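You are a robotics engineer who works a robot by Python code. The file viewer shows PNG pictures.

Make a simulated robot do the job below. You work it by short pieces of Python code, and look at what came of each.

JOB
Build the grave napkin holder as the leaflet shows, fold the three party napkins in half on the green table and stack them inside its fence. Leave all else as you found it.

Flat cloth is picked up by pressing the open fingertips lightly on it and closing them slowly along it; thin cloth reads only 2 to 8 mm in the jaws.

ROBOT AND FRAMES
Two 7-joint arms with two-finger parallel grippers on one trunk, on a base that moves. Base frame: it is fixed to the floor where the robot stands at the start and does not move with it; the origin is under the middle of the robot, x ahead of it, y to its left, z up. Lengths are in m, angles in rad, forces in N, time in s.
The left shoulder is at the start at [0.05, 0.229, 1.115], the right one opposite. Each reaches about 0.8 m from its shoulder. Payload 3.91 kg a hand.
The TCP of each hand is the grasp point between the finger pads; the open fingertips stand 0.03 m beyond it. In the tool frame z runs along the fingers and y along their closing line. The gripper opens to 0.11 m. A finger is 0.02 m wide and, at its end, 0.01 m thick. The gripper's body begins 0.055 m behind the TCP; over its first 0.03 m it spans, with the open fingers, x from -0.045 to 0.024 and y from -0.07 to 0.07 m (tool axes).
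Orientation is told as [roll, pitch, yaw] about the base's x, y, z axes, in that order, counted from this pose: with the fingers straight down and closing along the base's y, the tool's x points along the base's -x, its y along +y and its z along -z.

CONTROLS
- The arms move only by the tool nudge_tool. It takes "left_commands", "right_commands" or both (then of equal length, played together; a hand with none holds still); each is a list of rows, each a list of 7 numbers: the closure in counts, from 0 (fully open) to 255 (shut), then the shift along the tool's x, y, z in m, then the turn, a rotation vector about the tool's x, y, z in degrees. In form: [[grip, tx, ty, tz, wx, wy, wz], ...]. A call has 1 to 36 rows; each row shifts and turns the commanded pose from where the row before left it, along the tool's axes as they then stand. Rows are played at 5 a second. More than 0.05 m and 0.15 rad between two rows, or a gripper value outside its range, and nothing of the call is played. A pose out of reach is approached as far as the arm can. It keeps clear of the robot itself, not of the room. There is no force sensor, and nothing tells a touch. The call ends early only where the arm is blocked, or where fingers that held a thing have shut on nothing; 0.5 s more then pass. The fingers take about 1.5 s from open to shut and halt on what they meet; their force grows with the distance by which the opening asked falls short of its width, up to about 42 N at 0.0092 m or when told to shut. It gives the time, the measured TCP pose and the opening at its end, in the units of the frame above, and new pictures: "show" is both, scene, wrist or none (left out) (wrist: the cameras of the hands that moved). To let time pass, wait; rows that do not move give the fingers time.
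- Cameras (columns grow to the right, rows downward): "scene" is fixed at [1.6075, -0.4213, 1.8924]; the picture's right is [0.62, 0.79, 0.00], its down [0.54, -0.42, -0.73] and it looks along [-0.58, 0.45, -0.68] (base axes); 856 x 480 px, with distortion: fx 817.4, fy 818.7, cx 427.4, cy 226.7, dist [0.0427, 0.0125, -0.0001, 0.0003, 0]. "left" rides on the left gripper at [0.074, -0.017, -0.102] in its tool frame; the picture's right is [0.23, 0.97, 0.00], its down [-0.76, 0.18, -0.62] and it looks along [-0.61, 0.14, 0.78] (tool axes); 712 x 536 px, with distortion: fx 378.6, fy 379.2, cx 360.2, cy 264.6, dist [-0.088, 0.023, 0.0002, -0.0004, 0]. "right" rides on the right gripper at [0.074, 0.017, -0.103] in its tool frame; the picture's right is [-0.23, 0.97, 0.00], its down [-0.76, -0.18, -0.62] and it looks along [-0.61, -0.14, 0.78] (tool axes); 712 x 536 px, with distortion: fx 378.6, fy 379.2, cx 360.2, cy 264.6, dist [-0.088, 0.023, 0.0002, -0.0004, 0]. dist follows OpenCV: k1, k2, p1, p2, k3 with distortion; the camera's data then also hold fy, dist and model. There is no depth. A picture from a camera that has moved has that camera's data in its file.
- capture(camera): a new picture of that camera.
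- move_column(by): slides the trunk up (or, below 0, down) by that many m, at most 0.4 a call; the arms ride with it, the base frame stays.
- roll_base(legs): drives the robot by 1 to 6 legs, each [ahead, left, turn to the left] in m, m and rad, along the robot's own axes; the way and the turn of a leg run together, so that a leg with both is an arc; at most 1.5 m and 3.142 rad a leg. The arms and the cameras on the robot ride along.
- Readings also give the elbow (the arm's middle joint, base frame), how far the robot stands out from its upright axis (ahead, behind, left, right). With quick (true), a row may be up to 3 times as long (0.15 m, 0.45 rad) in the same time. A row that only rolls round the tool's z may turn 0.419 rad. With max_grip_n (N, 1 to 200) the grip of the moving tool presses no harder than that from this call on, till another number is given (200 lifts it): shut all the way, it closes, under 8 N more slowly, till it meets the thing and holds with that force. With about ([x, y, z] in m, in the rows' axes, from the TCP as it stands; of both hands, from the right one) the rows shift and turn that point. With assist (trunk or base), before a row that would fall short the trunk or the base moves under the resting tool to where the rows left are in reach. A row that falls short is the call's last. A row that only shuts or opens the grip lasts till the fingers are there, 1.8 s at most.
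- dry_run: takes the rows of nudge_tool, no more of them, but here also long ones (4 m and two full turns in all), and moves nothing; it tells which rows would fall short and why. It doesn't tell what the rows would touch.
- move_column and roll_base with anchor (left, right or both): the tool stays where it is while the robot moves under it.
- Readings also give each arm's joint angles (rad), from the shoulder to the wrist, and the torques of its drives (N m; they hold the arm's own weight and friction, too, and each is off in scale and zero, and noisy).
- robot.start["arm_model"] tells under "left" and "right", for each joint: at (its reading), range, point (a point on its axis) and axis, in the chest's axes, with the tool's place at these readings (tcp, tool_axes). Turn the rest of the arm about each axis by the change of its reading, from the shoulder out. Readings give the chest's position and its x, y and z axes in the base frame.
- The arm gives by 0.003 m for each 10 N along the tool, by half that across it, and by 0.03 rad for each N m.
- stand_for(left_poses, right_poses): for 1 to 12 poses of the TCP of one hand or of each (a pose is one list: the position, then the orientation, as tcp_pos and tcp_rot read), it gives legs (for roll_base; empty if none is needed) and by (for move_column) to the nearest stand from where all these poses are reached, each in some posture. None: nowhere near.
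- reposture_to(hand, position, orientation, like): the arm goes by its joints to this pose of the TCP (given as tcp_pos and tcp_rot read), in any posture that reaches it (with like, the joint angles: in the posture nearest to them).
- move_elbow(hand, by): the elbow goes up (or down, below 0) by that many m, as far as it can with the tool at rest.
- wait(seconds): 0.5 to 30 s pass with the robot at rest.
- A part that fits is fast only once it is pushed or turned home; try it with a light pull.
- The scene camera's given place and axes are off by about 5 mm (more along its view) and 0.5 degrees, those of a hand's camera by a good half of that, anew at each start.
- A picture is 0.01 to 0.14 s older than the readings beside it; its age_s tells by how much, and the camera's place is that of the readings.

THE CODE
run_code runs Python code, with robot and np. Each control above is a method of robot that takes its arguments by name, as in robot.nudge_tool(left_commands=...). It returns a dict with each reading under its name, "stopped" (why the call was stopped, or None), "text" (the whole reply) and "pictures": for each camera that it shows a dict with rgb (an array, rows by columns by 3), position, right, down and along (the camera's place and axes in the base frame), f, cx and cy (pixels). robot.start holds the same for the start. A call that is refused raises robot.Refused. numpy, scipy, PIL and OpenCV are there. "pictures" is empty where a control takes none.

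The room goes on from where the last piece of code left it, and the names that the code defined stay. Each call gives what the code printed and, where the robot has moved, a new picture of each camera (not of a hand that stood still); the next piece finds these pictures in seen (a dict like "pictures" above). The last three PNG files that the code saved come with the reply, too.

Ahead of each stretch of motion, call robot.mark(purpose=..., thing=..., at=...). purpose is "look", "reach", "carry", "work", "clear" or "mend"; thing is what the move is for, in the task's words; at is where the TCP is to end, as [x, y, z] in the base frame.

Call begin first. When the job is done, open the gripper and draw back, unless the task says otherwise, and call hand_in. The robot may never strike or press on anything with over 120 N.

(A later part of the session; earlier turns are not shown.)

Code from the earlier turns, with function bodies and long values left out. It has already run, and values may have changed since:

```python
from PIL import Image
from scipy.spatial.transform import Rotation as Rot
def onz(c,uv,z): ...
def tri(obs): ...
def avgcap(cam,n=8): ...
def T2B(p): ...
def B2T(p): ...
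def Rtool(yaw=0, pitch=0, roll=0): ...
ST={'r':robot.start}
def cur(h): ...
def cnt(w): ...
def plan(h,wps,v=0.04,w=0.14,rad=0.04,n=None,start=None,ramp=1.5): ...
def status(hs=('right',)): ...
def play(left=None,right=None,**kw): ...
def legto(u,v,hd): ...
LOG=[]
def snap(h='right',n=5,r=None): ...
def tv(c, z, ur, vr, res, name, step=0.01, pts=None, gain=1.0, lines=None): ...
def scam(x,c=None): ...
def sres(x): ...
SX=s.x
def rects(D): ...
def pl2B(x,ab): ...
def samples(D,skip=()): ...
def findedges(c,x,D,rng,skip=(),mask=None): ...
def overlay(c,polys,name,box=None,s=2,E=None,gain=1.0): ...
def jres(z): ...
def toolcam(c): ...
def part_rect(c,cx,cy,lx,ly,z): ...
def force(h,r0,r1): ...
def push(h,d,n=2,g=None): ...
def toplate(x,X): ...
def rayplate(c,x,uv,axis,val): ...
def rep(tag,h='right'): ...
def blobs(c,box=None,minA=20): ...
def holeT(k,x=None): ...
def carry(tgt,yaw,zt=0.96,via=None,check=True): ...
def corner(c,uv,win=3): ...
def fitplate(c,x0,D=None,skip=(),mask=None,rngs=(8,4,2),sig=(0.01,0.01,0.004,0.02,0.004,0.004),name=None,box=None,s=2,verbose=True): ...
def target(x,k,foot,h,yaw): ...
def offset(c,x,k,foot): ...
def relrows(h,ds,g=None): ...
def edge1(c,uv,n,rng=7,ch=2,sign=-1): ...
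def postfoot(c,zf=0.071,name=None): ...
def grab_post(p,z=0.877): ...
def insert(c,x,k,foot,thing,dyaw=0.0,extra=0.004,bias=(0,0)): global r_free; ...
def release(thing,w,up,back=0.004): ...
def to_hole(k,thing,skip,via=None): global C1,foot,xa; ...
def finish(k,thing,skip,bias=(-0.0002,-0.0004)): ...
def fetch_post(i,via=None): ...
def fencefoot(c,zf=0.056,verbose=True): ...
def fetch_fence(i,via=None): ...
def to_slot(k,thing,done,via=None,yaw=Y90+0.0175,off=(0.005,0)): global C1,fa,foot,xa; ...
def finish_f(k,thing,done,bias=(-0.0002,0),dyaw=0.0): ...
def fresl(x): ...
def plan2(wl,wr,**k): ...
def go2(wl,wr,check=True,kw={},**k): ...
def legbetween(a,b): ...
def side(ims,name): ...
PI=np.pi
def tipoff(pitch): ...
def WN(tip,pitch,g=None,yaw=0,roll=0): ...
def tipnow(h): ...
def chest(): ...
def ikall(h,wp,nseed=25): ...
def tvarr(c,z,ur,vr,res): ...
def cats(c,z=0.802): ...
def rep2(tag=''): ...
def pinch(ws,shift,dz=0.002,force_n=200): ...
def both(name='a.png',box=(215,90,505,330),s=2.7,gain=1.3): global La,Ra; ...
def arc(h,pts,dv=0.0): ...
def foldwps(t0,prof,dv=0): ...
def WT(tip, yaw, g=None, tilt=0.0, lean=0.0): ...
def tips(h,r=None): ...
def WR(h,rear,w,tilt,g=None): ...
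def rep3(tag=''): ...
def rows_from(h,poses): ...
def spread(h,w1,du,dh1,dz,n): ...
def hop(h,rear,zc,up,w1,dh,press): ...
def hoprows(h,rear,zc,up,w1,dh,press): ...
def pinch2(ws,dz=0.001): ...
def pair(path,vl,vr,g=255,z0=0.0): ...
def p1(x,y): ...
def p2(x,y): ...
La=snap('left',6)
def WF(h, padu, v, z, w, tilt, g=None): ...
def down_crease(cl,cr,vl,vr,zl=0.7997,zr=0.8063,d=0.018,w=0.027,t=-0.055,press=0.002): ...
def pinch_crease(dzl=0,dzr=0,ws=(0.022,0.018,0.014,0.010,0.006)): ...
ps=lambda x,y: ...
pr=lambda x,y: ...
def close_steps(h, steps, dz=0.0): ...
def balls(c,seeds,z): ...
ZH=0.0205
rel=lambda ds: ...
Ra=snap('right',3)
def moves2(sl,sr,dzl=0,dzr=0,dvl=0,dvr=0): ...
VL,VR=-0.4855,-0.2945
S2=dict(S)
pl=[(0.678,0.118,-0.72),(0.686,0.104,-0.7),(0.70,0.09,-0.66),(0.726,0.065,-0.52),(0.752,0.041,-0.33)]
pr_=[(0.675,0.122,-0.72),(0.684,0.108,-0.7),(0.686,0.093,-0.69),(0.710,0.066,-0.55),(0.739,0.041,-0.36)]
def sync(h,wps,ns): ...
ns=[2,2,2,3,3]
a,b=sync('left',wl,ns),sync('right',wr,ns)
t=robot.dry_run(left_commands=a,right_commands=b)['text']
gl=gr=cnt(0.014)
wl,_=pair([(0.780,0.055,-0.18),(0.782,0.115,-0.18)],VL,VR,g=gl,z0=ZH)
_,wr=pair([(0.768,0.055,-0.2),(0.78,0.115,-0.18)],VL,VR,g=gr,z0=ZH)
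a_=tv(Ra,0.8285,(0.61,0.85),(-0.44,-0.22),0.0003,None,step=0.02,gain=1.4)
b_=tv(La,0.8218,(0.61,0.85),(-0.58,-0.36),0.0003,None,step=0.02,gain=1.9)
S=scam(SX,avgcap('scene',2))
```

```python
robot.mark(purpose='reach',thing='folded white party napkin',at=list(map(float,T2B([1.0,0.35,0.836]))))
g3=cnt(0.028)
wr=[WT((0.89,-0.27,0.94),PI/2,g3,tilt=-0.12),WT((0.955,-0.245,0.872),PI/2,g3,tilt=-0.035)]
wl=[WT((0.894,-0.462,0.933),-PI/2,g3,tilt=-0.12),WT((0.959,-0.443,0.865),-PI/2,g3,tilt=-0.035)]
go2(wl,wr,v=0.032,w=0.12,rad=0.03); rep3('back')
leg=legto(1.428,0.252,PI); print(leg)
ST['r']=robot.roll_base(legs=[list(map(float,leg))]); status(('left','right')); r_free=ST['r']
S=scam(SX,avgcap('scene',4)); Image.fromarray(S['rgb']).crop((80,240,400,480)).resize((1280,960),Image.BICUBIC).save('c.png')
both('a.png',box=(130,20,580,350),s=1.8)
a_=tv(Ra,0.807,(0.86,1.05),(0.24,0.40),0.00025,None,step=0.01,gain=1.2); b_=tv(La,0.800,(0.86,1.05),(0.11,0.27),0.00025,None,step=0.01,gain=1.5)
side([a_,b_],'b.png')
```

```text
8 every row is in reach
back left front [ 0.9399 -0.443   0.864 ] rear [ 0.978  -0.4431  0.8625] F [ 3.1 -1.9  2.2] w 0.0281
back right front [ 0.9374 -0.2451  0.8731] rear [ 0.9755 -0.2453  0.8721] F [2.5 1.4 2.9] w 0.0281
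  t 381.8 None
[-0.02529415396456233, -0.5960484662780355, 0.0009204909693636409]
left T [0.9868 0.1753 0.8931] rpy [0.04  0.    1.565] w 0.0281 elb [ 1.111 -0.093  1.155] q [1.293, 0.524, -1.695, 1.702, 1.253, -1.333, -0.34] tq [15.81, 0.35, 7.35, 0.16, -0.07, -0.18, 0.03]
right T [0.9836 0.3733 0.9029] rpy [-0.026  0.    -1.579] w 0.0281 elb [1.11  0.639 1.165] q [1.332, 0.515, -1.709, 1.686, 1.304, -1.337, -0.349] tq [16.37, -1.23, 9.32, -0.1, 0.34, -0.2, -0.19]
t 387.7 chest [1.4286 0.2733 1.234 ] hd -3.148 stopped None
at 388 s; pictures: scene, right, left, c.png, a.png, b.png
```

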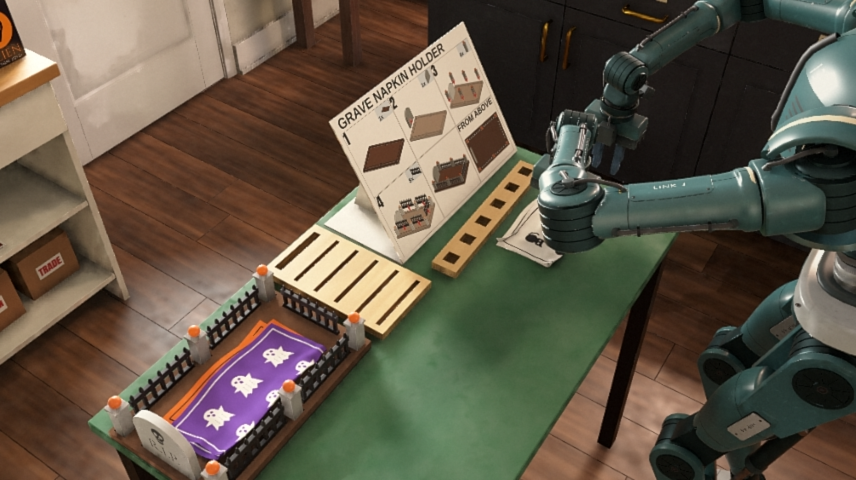

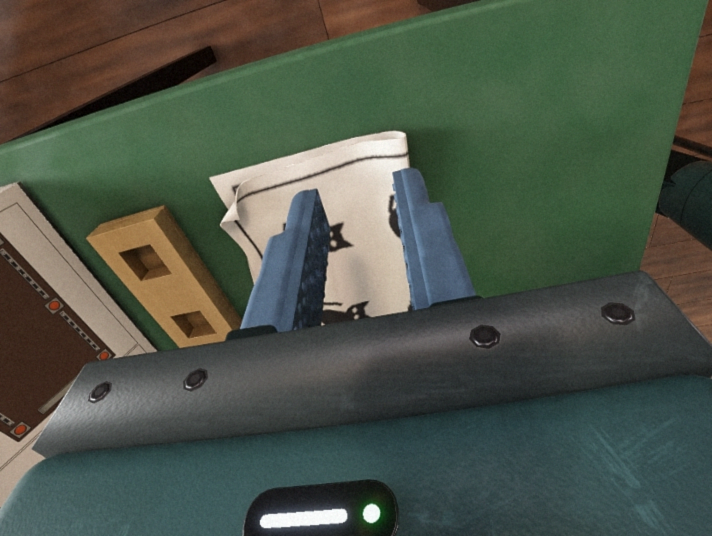

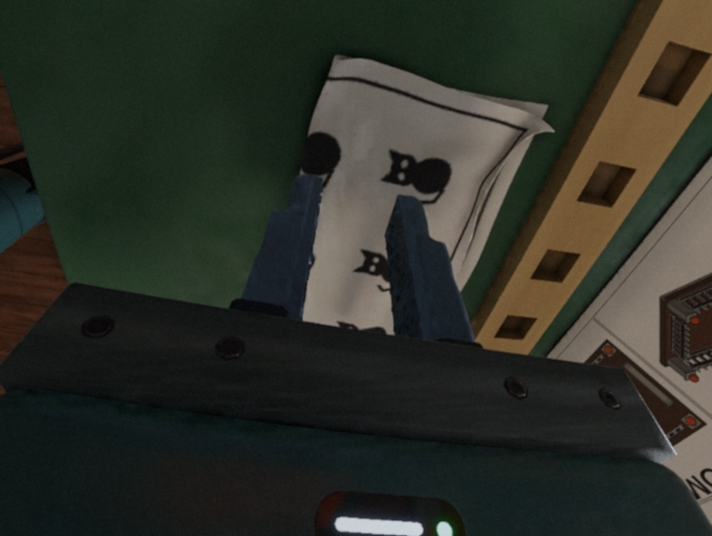

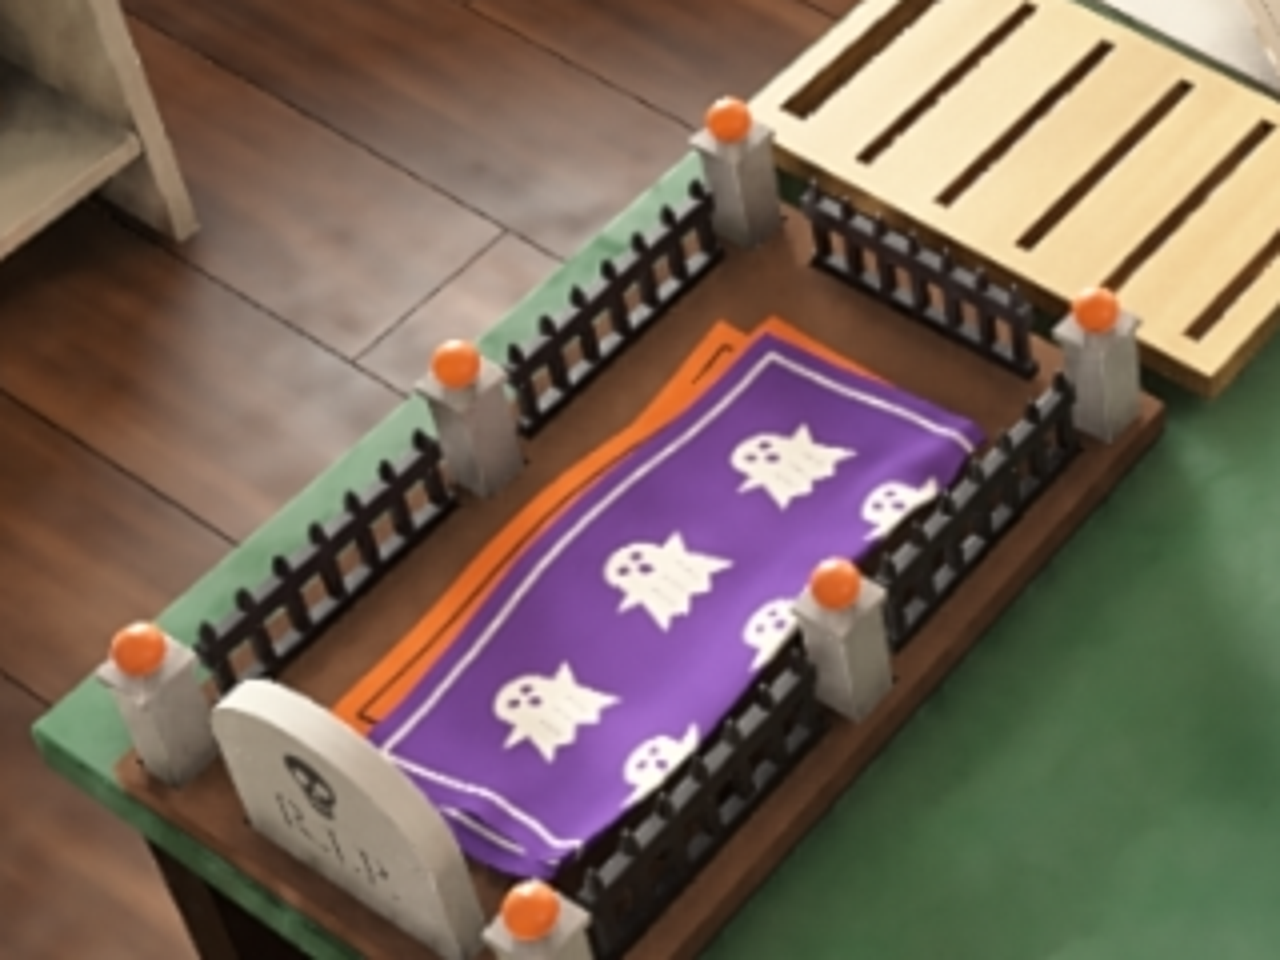

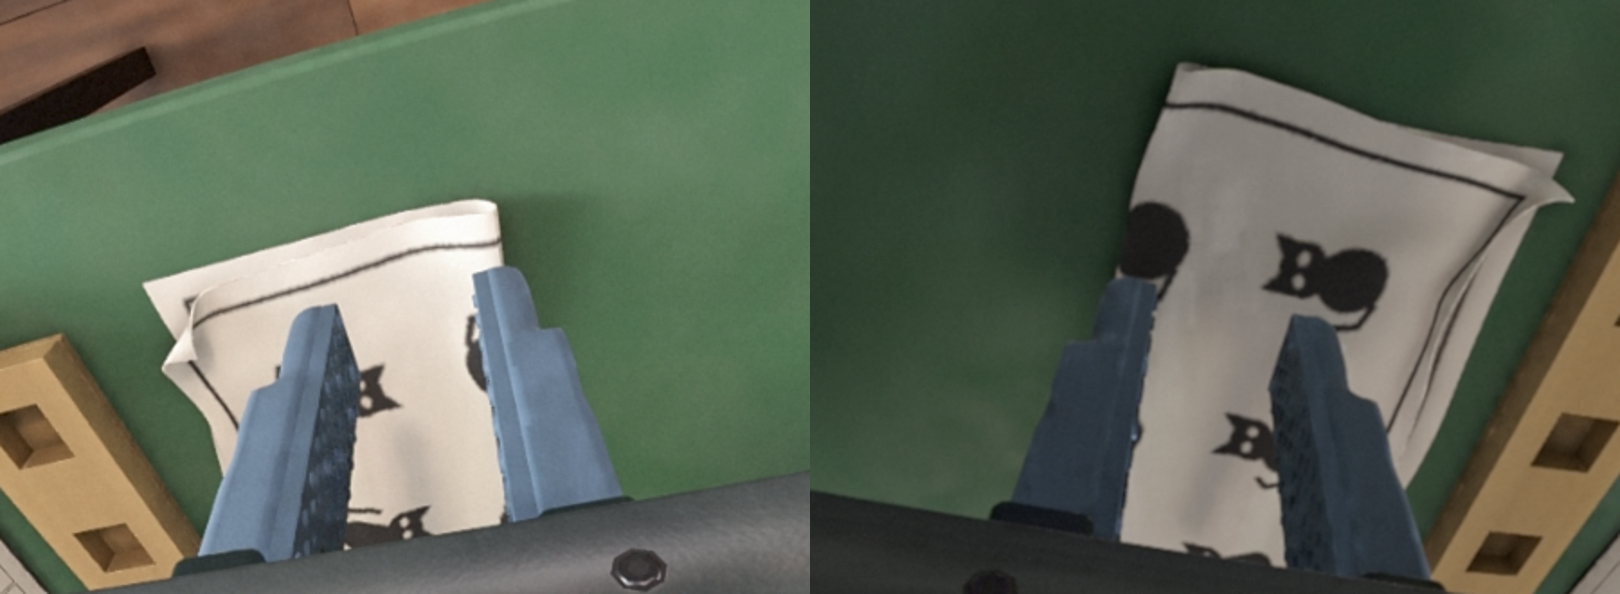

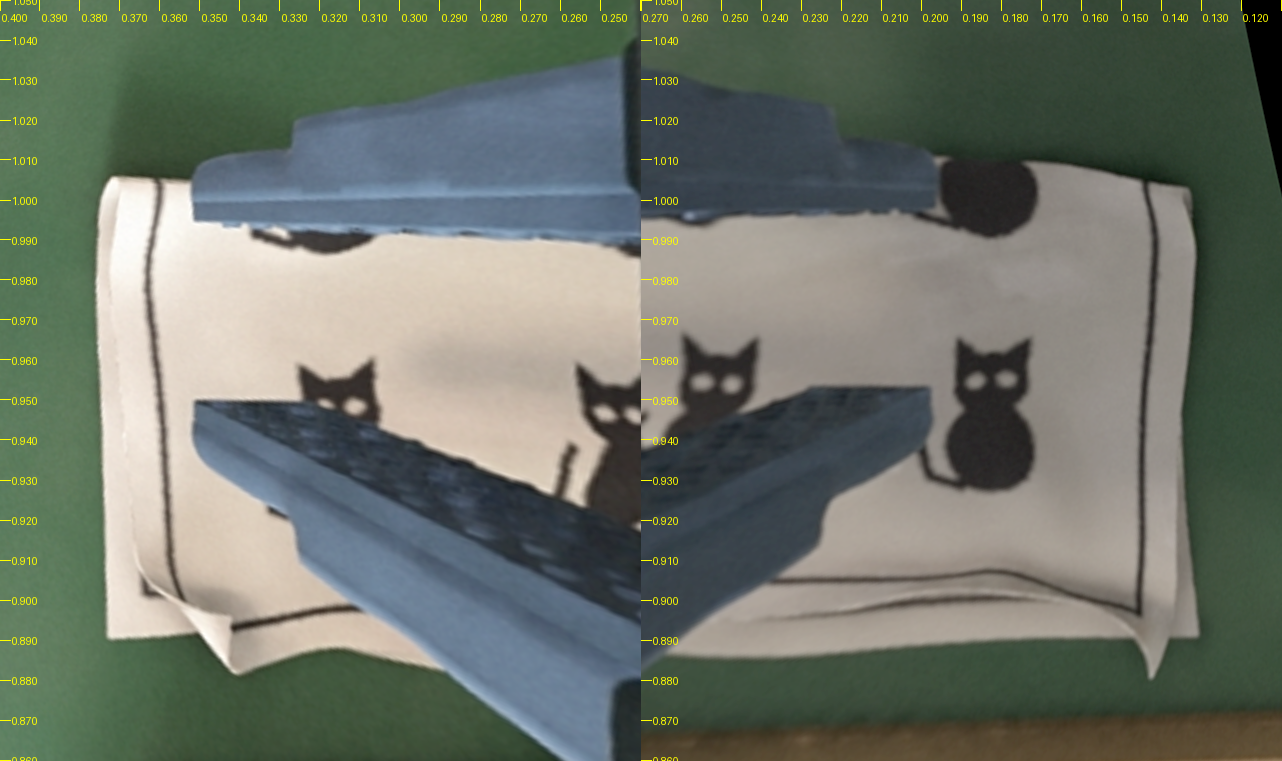

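```python
cands=[c for c in LOG if c.get('h')=='right' and np.linalg.norm(B2T(c['tp'])-[0.942,0.3356,0.879])<0.004]
print(len(cands)); Ro=cands[-1]
Rn=snap('right',10)
A=Image.fromarray(Ro['rgb']).crop((220,95,320,205)).resize((800,880),Image.BICUBIC); B=Image.fromarray(Rn['rgb']).crop((190,155,290,265)).resize((800,880),Image.BICUBIC)
side([A,B],'a.png')
```

```text
1
at 388 s; pictures: a.png
```

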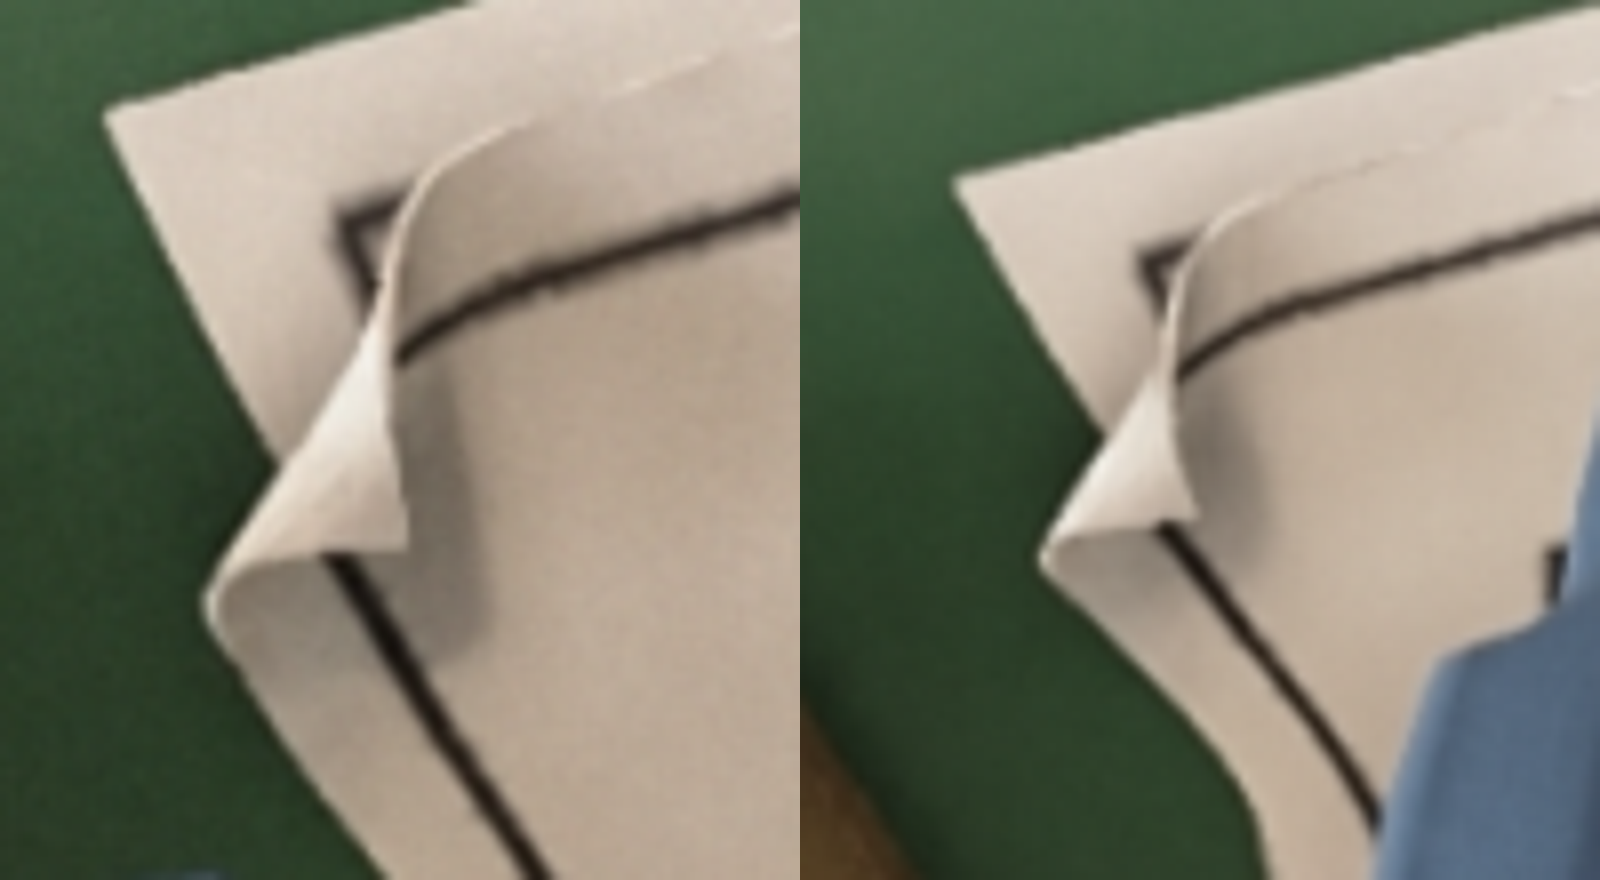

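```python
po=lambda x,y:(220+x/8-0.44,95+y/8-0.44); pn=lambda x,y:(190+(x-800)/8-0.44,155+y/8-0.44)
for n,a,b in [('bottom corner',po(103,112),pn(952,180)),('tip',po(407,552),pn(1197,518)),('edge bend',po(205,605),pn(1040,560)),('border corner bottom',po(343,218),pn(1145,262))]:
    X,e=tri([(Ro,a),(Rn,b)]); print(n,np.round(B2T(X),4),e)
```

```text
bottom corner [0.8912 0.3733 0.8078] [0.0004, 0.0004]
tip [0.9022 0.3477 0.8182] [0.0003, 0.0003]
edge bend [0.8905 0.3485 0.8209] [0.0003, 0.0003]
border corner bottom [0.903  0.3645 0.8093] [0.0002, 0.0002]
at 388 s; pictures: none, as the robot has not moved
```

```python
robot.mark(purpose='mend',thing='curled corner of the white napkin',at=list(map(float,T2B([0.906,0.343,0.836]))))
dd=np.array([0.7314,-0.682,0]); yawd=PI/2+np.arctan2(dd[1],dd[0])   # dd: from front finger to rear finger
def WD(rear,w,dh,g=None):
    R0=Rtool(PI+yawd,0,0); s=np.sign(B2T(R0[:,1])@dd); t=np.arcsin(dh/(w+0.01))
    for sg in (1,-1):
        R=R0@Rot.from_euler('x',sg*t).as_matrix(); y=s*R[:,1]
        if y[2]<=0: break
    return (T2B(rear)-(w/2+0.005)*y-0.03*R[:,2],R,cnt(w) if g is None else g)
rear=np.array([0.930,0.3215,0.8057])
w_=WD(rear,0.014,0.0006); print(B2T(w_[1][:,0]),B2T(w_[1][:,1]),B2T(w_[0]))
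wr=[WD(rear+[0.004,-0.002,0.03],0.014,0.0006),WD(rear+[0,0,0.006],0.014,0.0006)]
b=plan('right',wr,v=0.018,w=0.13,rad=0.012); Rf=wr[-1][1]
b+=[[cnt(0.014)]+list(map(float,Rf.T@T2B(d)))+[0,0,0] for d in [(0,0,-0.0045),(0,0,-0.0035)]]
t=robot.dry_run(right_commands=b)['text']; print(len(b),t); assert 'every row' in t
play(right=b); rep3('down')
Ra=snap('right',3); Image.fromarray(Ra['rgb']).crop((150,40,550,330)).resize((1200,870),Image.BICUBIC).save('a.png')
```

```text
[0.682  0.7314 0.    ] [ 0.7311 -0.6818 -0.025 ] [0.9218 0.3292 0.836 ]
11 every row is in reach
down left front [0.967  0.1754 0.8642] rear [1.0051 0.1752 0.8627] F [0.1 0.7 0.2] w 0.0281
down right front [0.9125 0.3379 0.8064] rear [0.93   0.3216 0.8059] F [-2.1 -1.5 -4.4] w 0.0139
  t 390.3 None
at 390 s; pictures: scene, right, a.png
```

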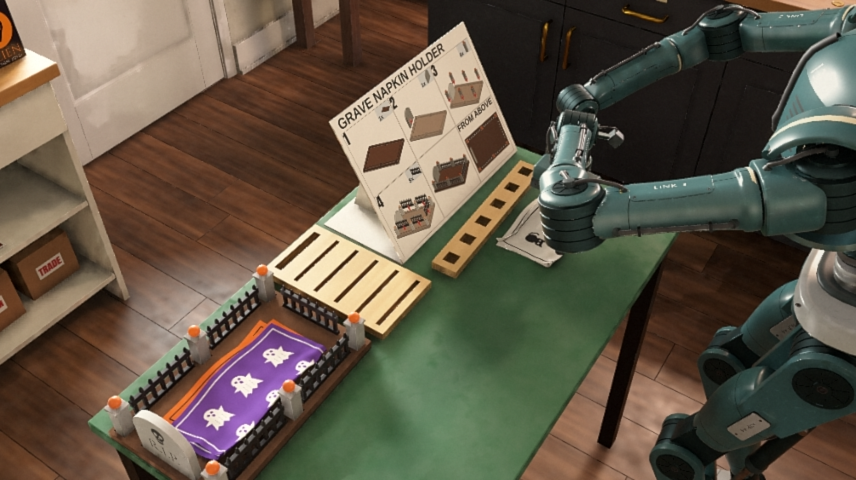

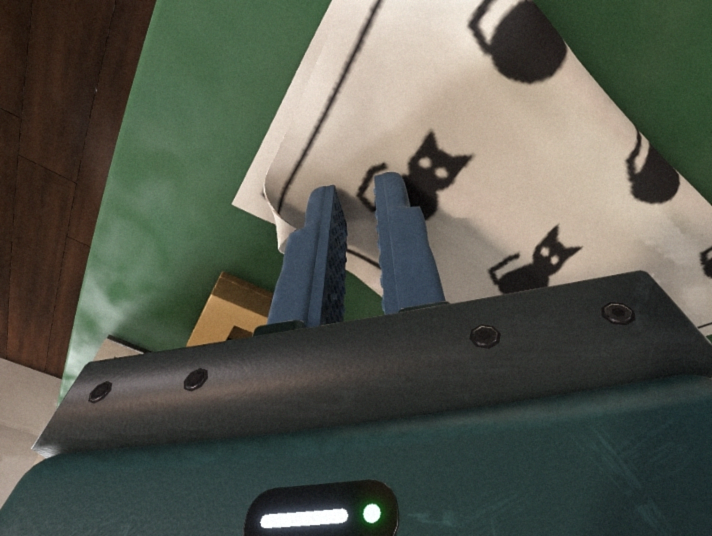

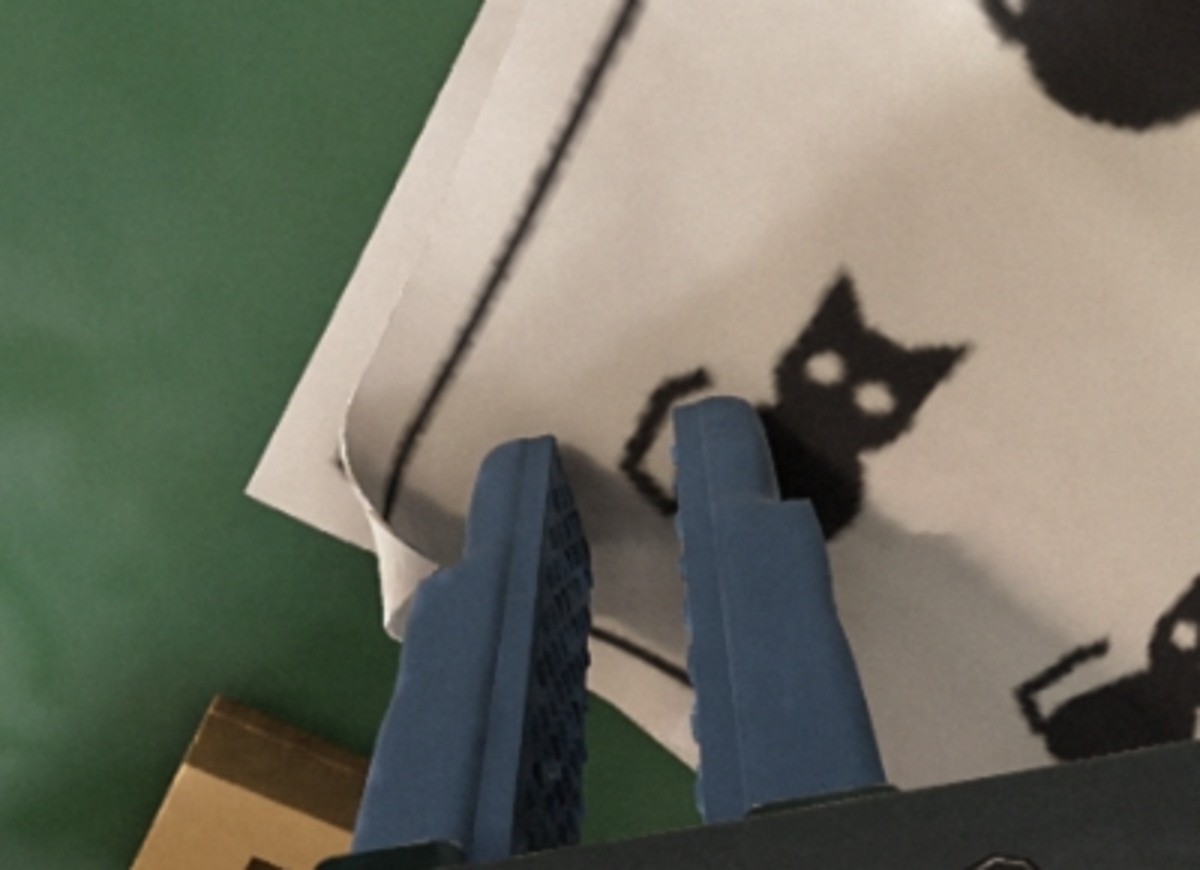

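```python
rear=np.array(tips('right')[1])
poses=[WD(rear+[0,0,-0.0005],0.014+0.04*k/8,0.0006+0.0003*k/8) for k in range(1,9)]
b=rows_from('right',poses); play(right=b); rep3('iron')
Ra=snap('right',3); Image.fromarray(Ra['rgb']).crop((150,40,550,330)).resize((1200,870),Image.BICUBIC).save('a.png')
tv(Ra,0.807,(0.85,0.98),(0.29,0.41),0.00015,'b.png',step=0.01,gain=1.2)
```

```text
iron left front [0.9671 0.1752 0.8643] rear [1.0052 0.175  0.8628] F [0.5 0.6 0.3] w 0.0281
iron right front [0.8844 0.364  0.8068] rear [0.9316 0.32   0.8059] F [-1.6  2.4 -2.7] w 0.0545
  t 392.3 None
at 392 s; pictures: scene, right, a.png, b.png
```

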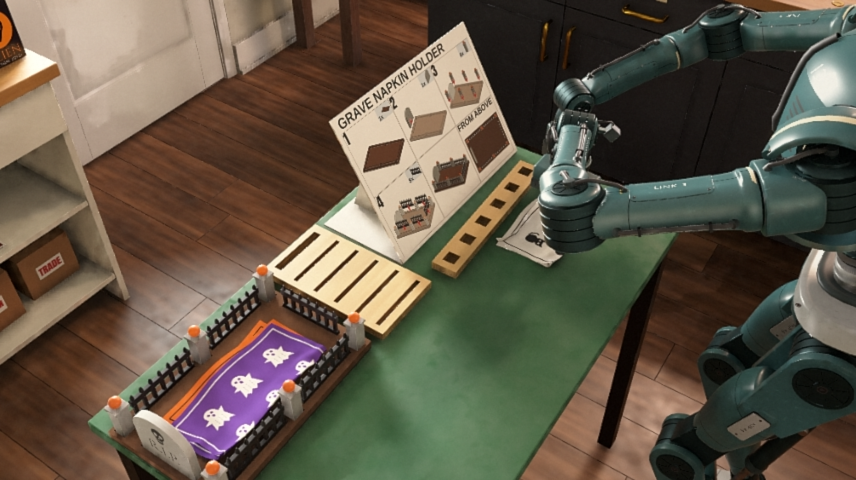

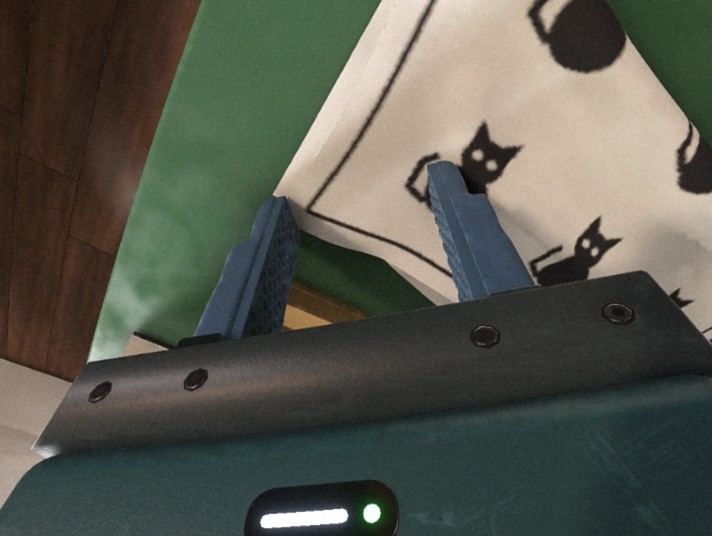

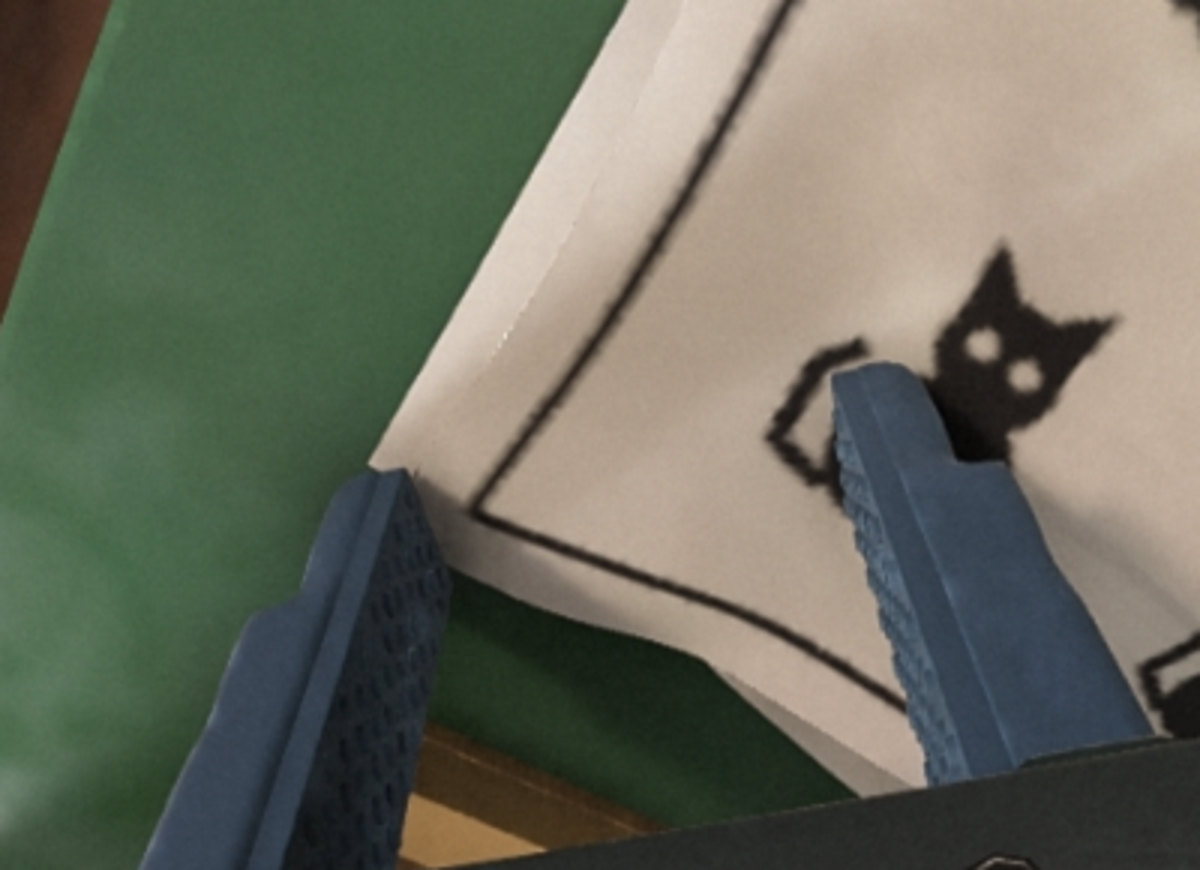

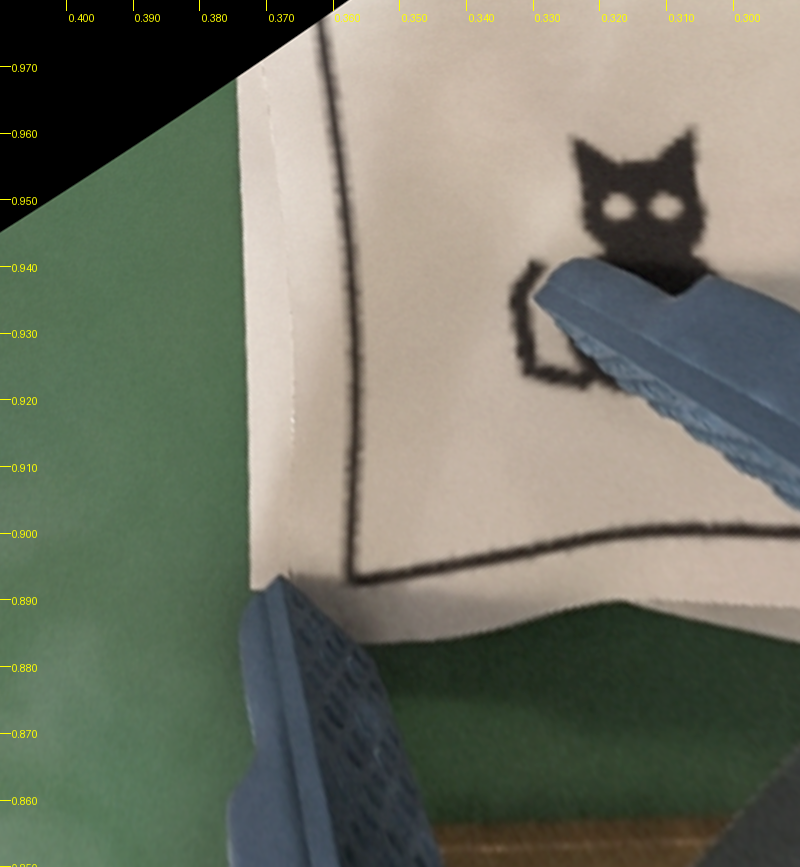

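```python
robot.mark(purpose='reach',thing='folded white party napkin',at=list(map(float,T2B([0.997,0.35,0.836]))))
rear=np.array(tips('right')[1])
wr=[WD(rear+[0,0,0.022],0.0545,0.0009),WF('right',0.982,0.350,0.828,0.029,-0.025)]
wl=[WF('left',0.984,0.168,0.8215,0.029,-0.035)]
go2(wl,wr,v=0.02,w=0.13,rad=0.01); rep3('hover'); r_free=ST['r']
both('a.png',box=(130,40,560,330),s=1.9)
a_=tv(Ra,0.807,(0.86,1.05),(0.24,0.40),0.00025,None,step=0.01,gain=1.2); b_=tv(La,0.800,(0.86,1.05),(0.11,0.27),0.00025,None,step=0.01,gain=1.5)
side([a_,b_],'b.png')
```

```text
9 every row is in reach
hover left front [0.9789 0.1681 0.8214] rear [1.017  0.1679 0.8199] F [ 0.1  1.9 -2. ] w 0.0281
hover right front [0.9761 0.3513 0.8259] rear [1.0151 0.3513 0.8247] F [-0.8 -1.6 -1.9] w 0.029
  t 394.5 None
at 395 s; pictures: scene, right, left, a.png, b.png
```

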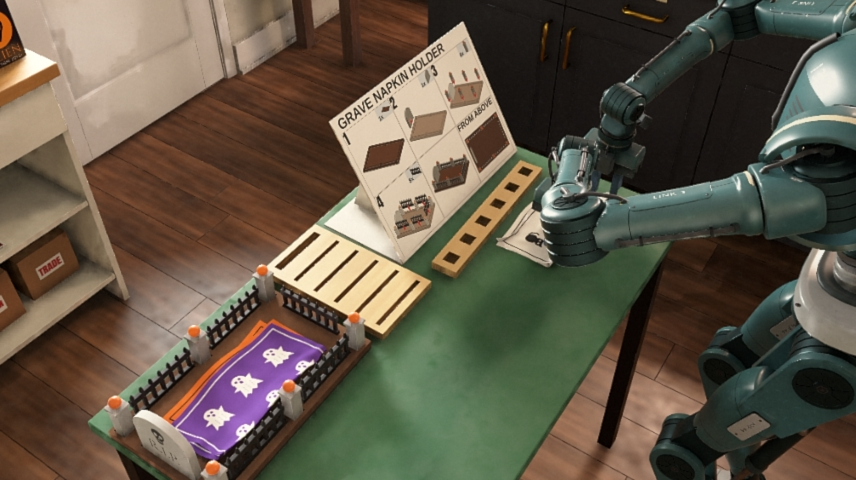

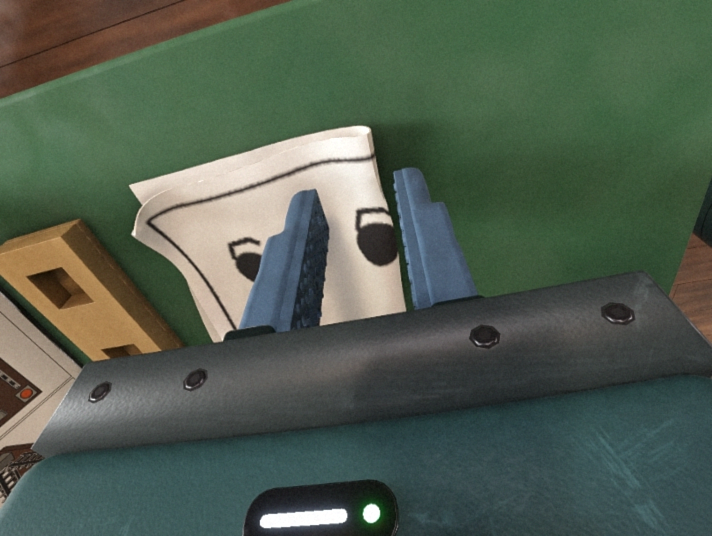

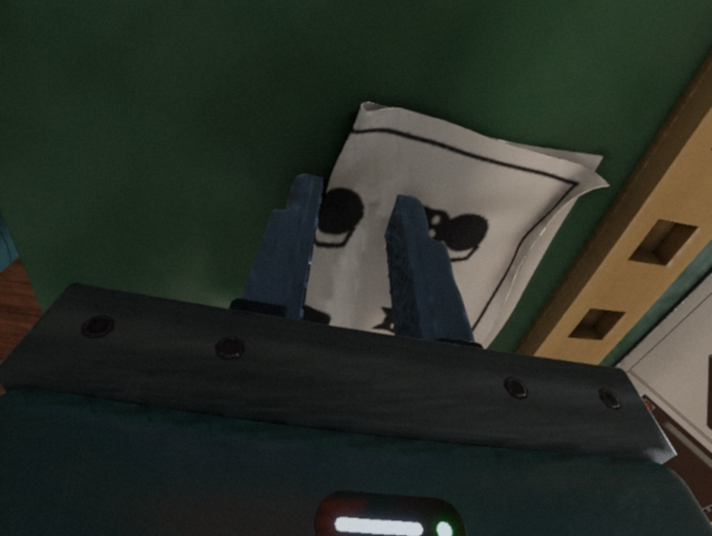

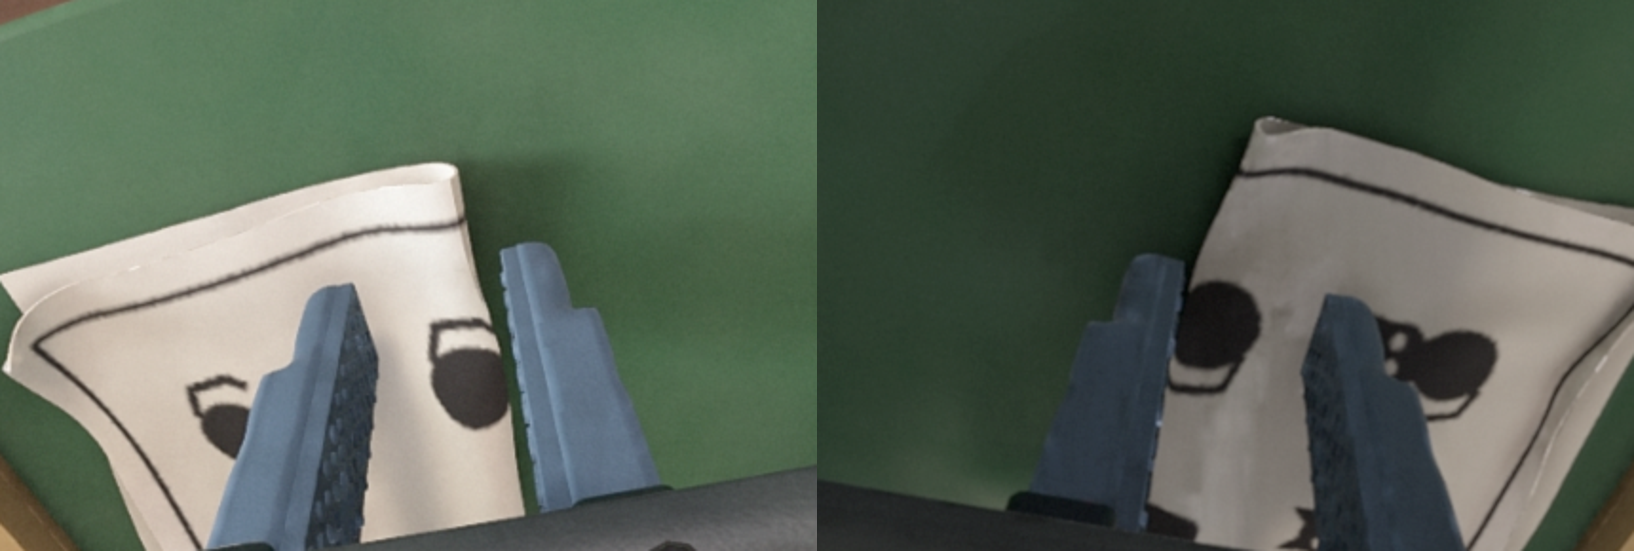

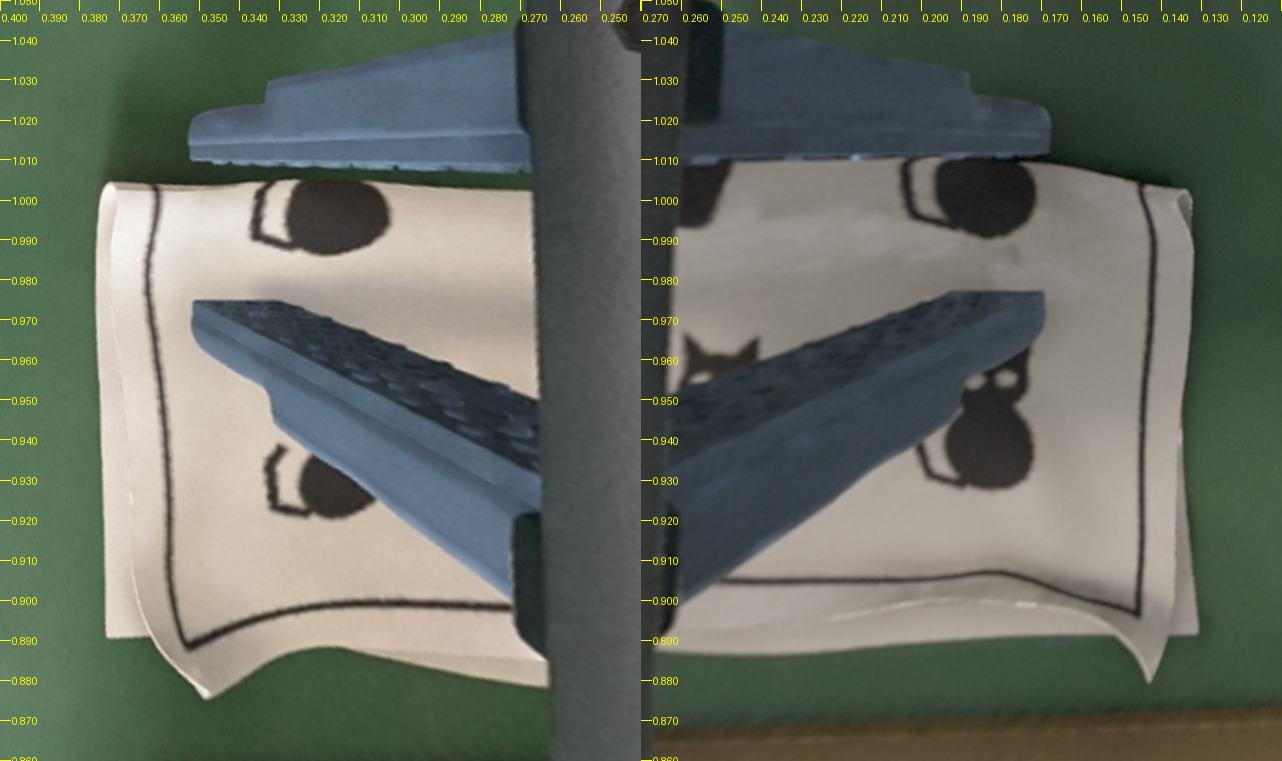

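```python
w0=0.029
wl=[WF('left',0.986,0.168,0.8055,w0,-0.035)]; wr=[WF('right',0.981,0.350,0.812,w0,-0.025)]
a,b=plan2(wl,wr,v=0.01,w=0.1,rad=0.005)
ds=[(0,0,-0.0045),(0,0,-0.0038)]
a+=relrows('left',ds,g=cnt(w0)); b+=relrows('right',ds,g=cnt(w0))
play(left=a,right=b); rep3('down')
a,b=moves2([(0.002,-0.003),(0.002,-0.002),(0.001,-0.003),(0,-0.003)],[(0.002,-0.003),(0.002,-0.002),(0.001,-0.003),(0,-0.003)])
play(left=a,right=b); rep3('part')
both('a.png',box=(200,80,520,300),s=2.5)
a_=tv(Ra,0.807,(0.86,1.05),(0.24,0.40),0.00025,None,step=0.01,gain=1.2); b_=tv(La,0.800,(0.86,1.05),(0.11,0.27),0.00025,None,step=0.01,gain=1.5)
side([a_,b_],'b.png')
```

```text
down left front [0.9824 0.1687 0.7989] rear [1.0205 0.1688 0.7978] F [ 1.5 -0.8 -2. ] w 0.0281
down right front [0.9757 0.3499 0.8061] rear [1.0147 0.3501 0.8053] F [ 1.   0.2 -3.8] w 0.029
  t 395.8 None
part left front [0.9881 0.1694 0.7989] rear [1.011  0.1694 0.7982] F [ 1.1 -4.2 -0. ] w 0.0129
part right front [0.9812 0.3495 0.8061] rear [1.0044 0.3496 0.8056] F [ 2.   1.9 -0.5] w 0.0132
  t 397.3 None
at 397 s; pictures: scene, right, left, a.png, b.png
```

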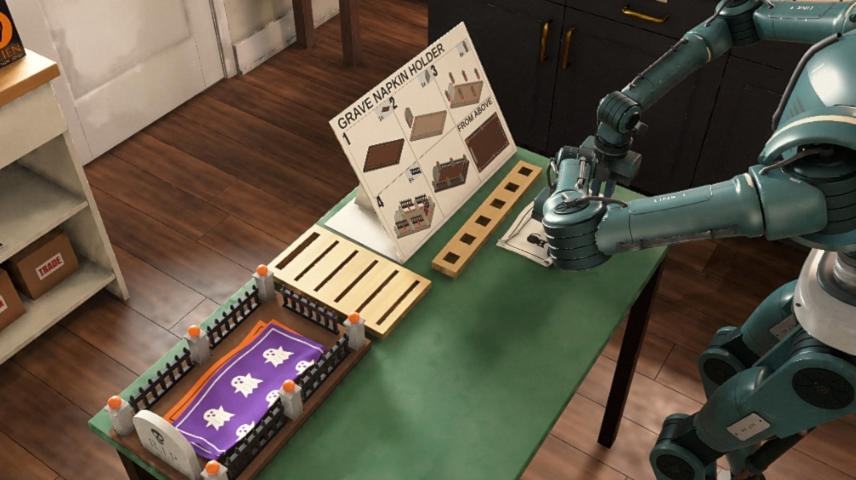

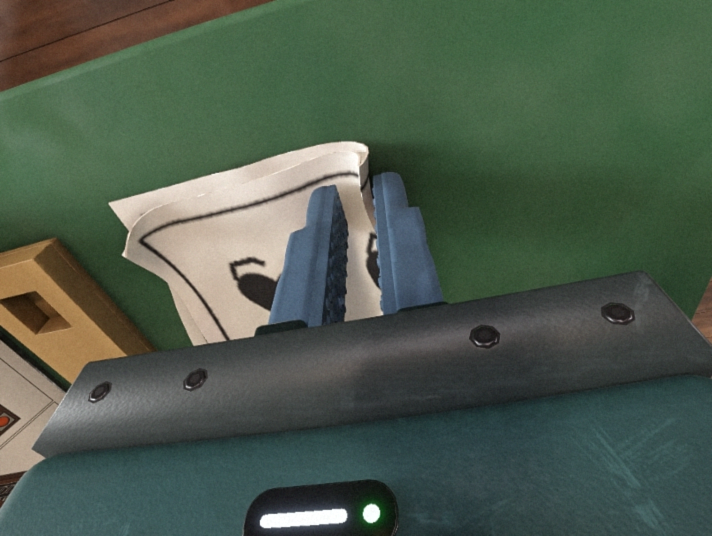

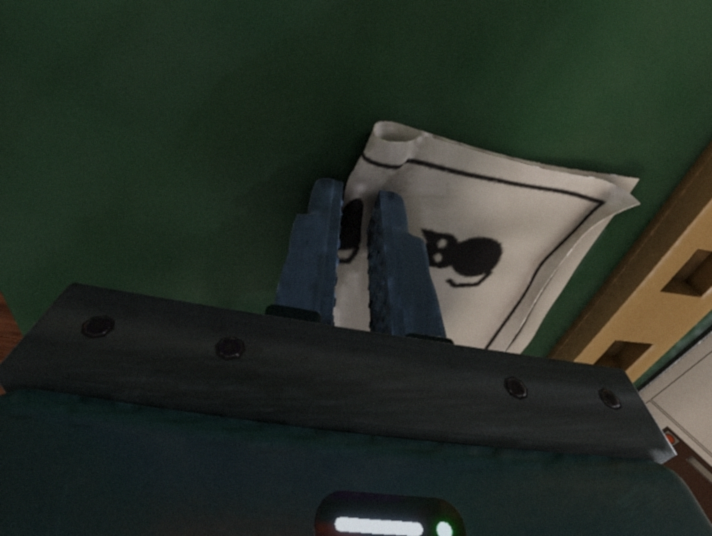

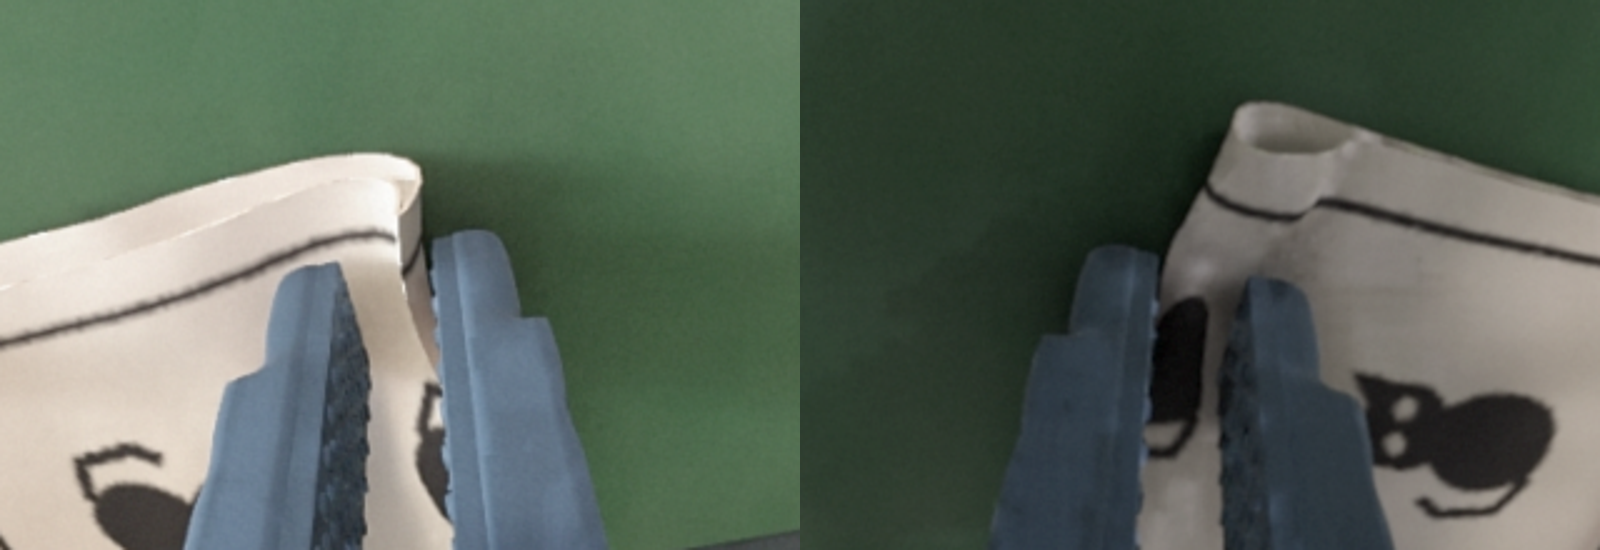

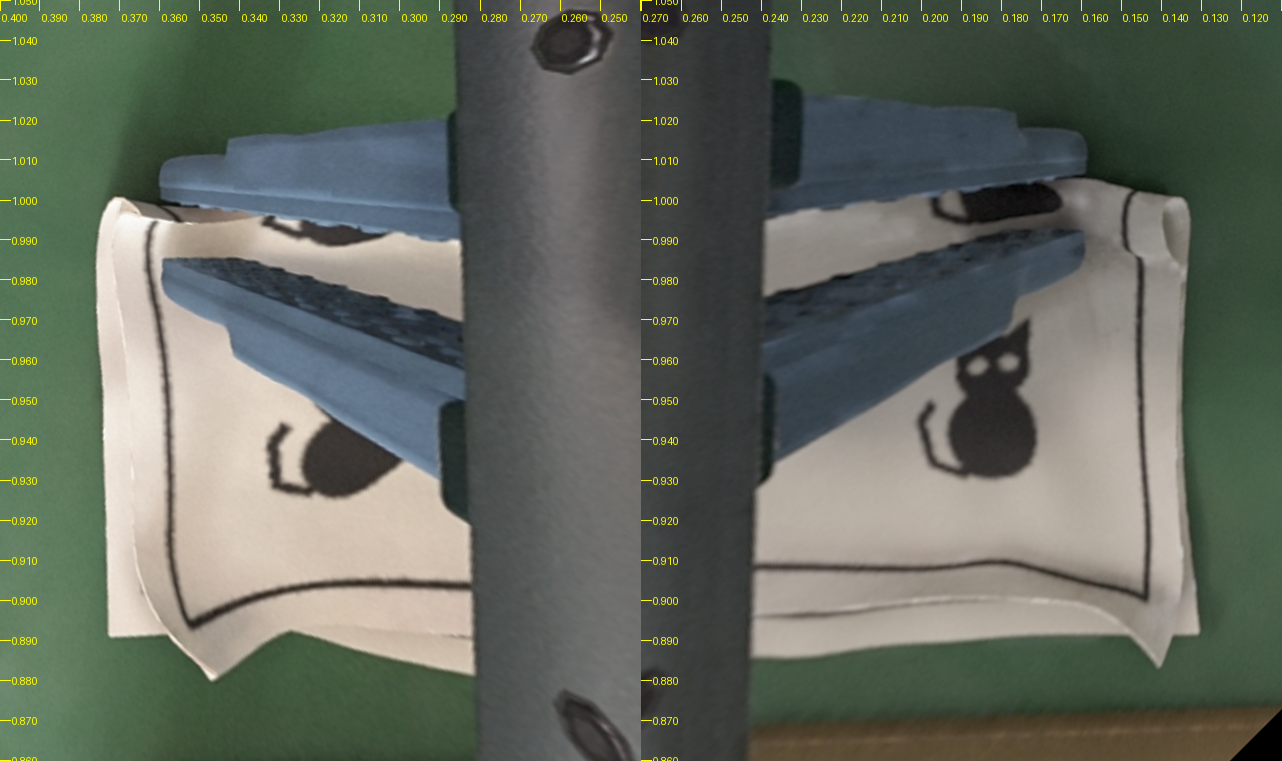

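```python
a,b=moves2([(0,-0.004),(0,-0.004)],[(0,-0.004),(0,-0.004)],dzl=-0.001,dzr=-0.001)
a+=relrows('left',[(-0.001,0,0)],g=255)+[[255,0,0,0,0,0,0]]; b+=relrows('right',[(-0.001,0,0)],g=255)+[[255,0,0,0,0,0,0]]
play(left=a,right=b); rep3('pinch')
both('b.png',box=(200,80,520,300),s=2.5)
robot.mark(purpose='carry',thing='folded white party napkin',at=list(map(float,T2B([0.775,-0.30,0.877]))))
ds=[(0,0,0.002),(0,0,0.003),(0,0,0.004),(0,0,0.007),(0,0,0.011)]
play(left=relrows('left',ds,g=255),right=relrows('right',ds,g=255)); rep3('lift0')
both('a.png',box=(200,60,520,300),s=2.5)
```

```text
pinch left front [0.9866 0.1698 0.7989] rear [1.0035 0.1699 0.7985] F [ 0.4 -4.4 -0.8] w 0.0069
pinch right front [0.9821 0.3489 0.8061] rear [0.9979 0.349  0.8058] F [-2.2  2.1 -3.5] w 0.0059
  t 398.2 None
lift0 left front [0.9878 0.1685 0.823 ] rear [0.9995 0.1686 0.8226] F [-0.2 -0.9  2.6] w 0.0017
lift0 right front [0.9816 0.35   0.8301] rear [0.9936 0.35   0.8299] F [-0.2  2.1  1.8] w 0.002
  t 399.7 None
at 400 s; pictures: scene, right, left, b.png, a.png
```

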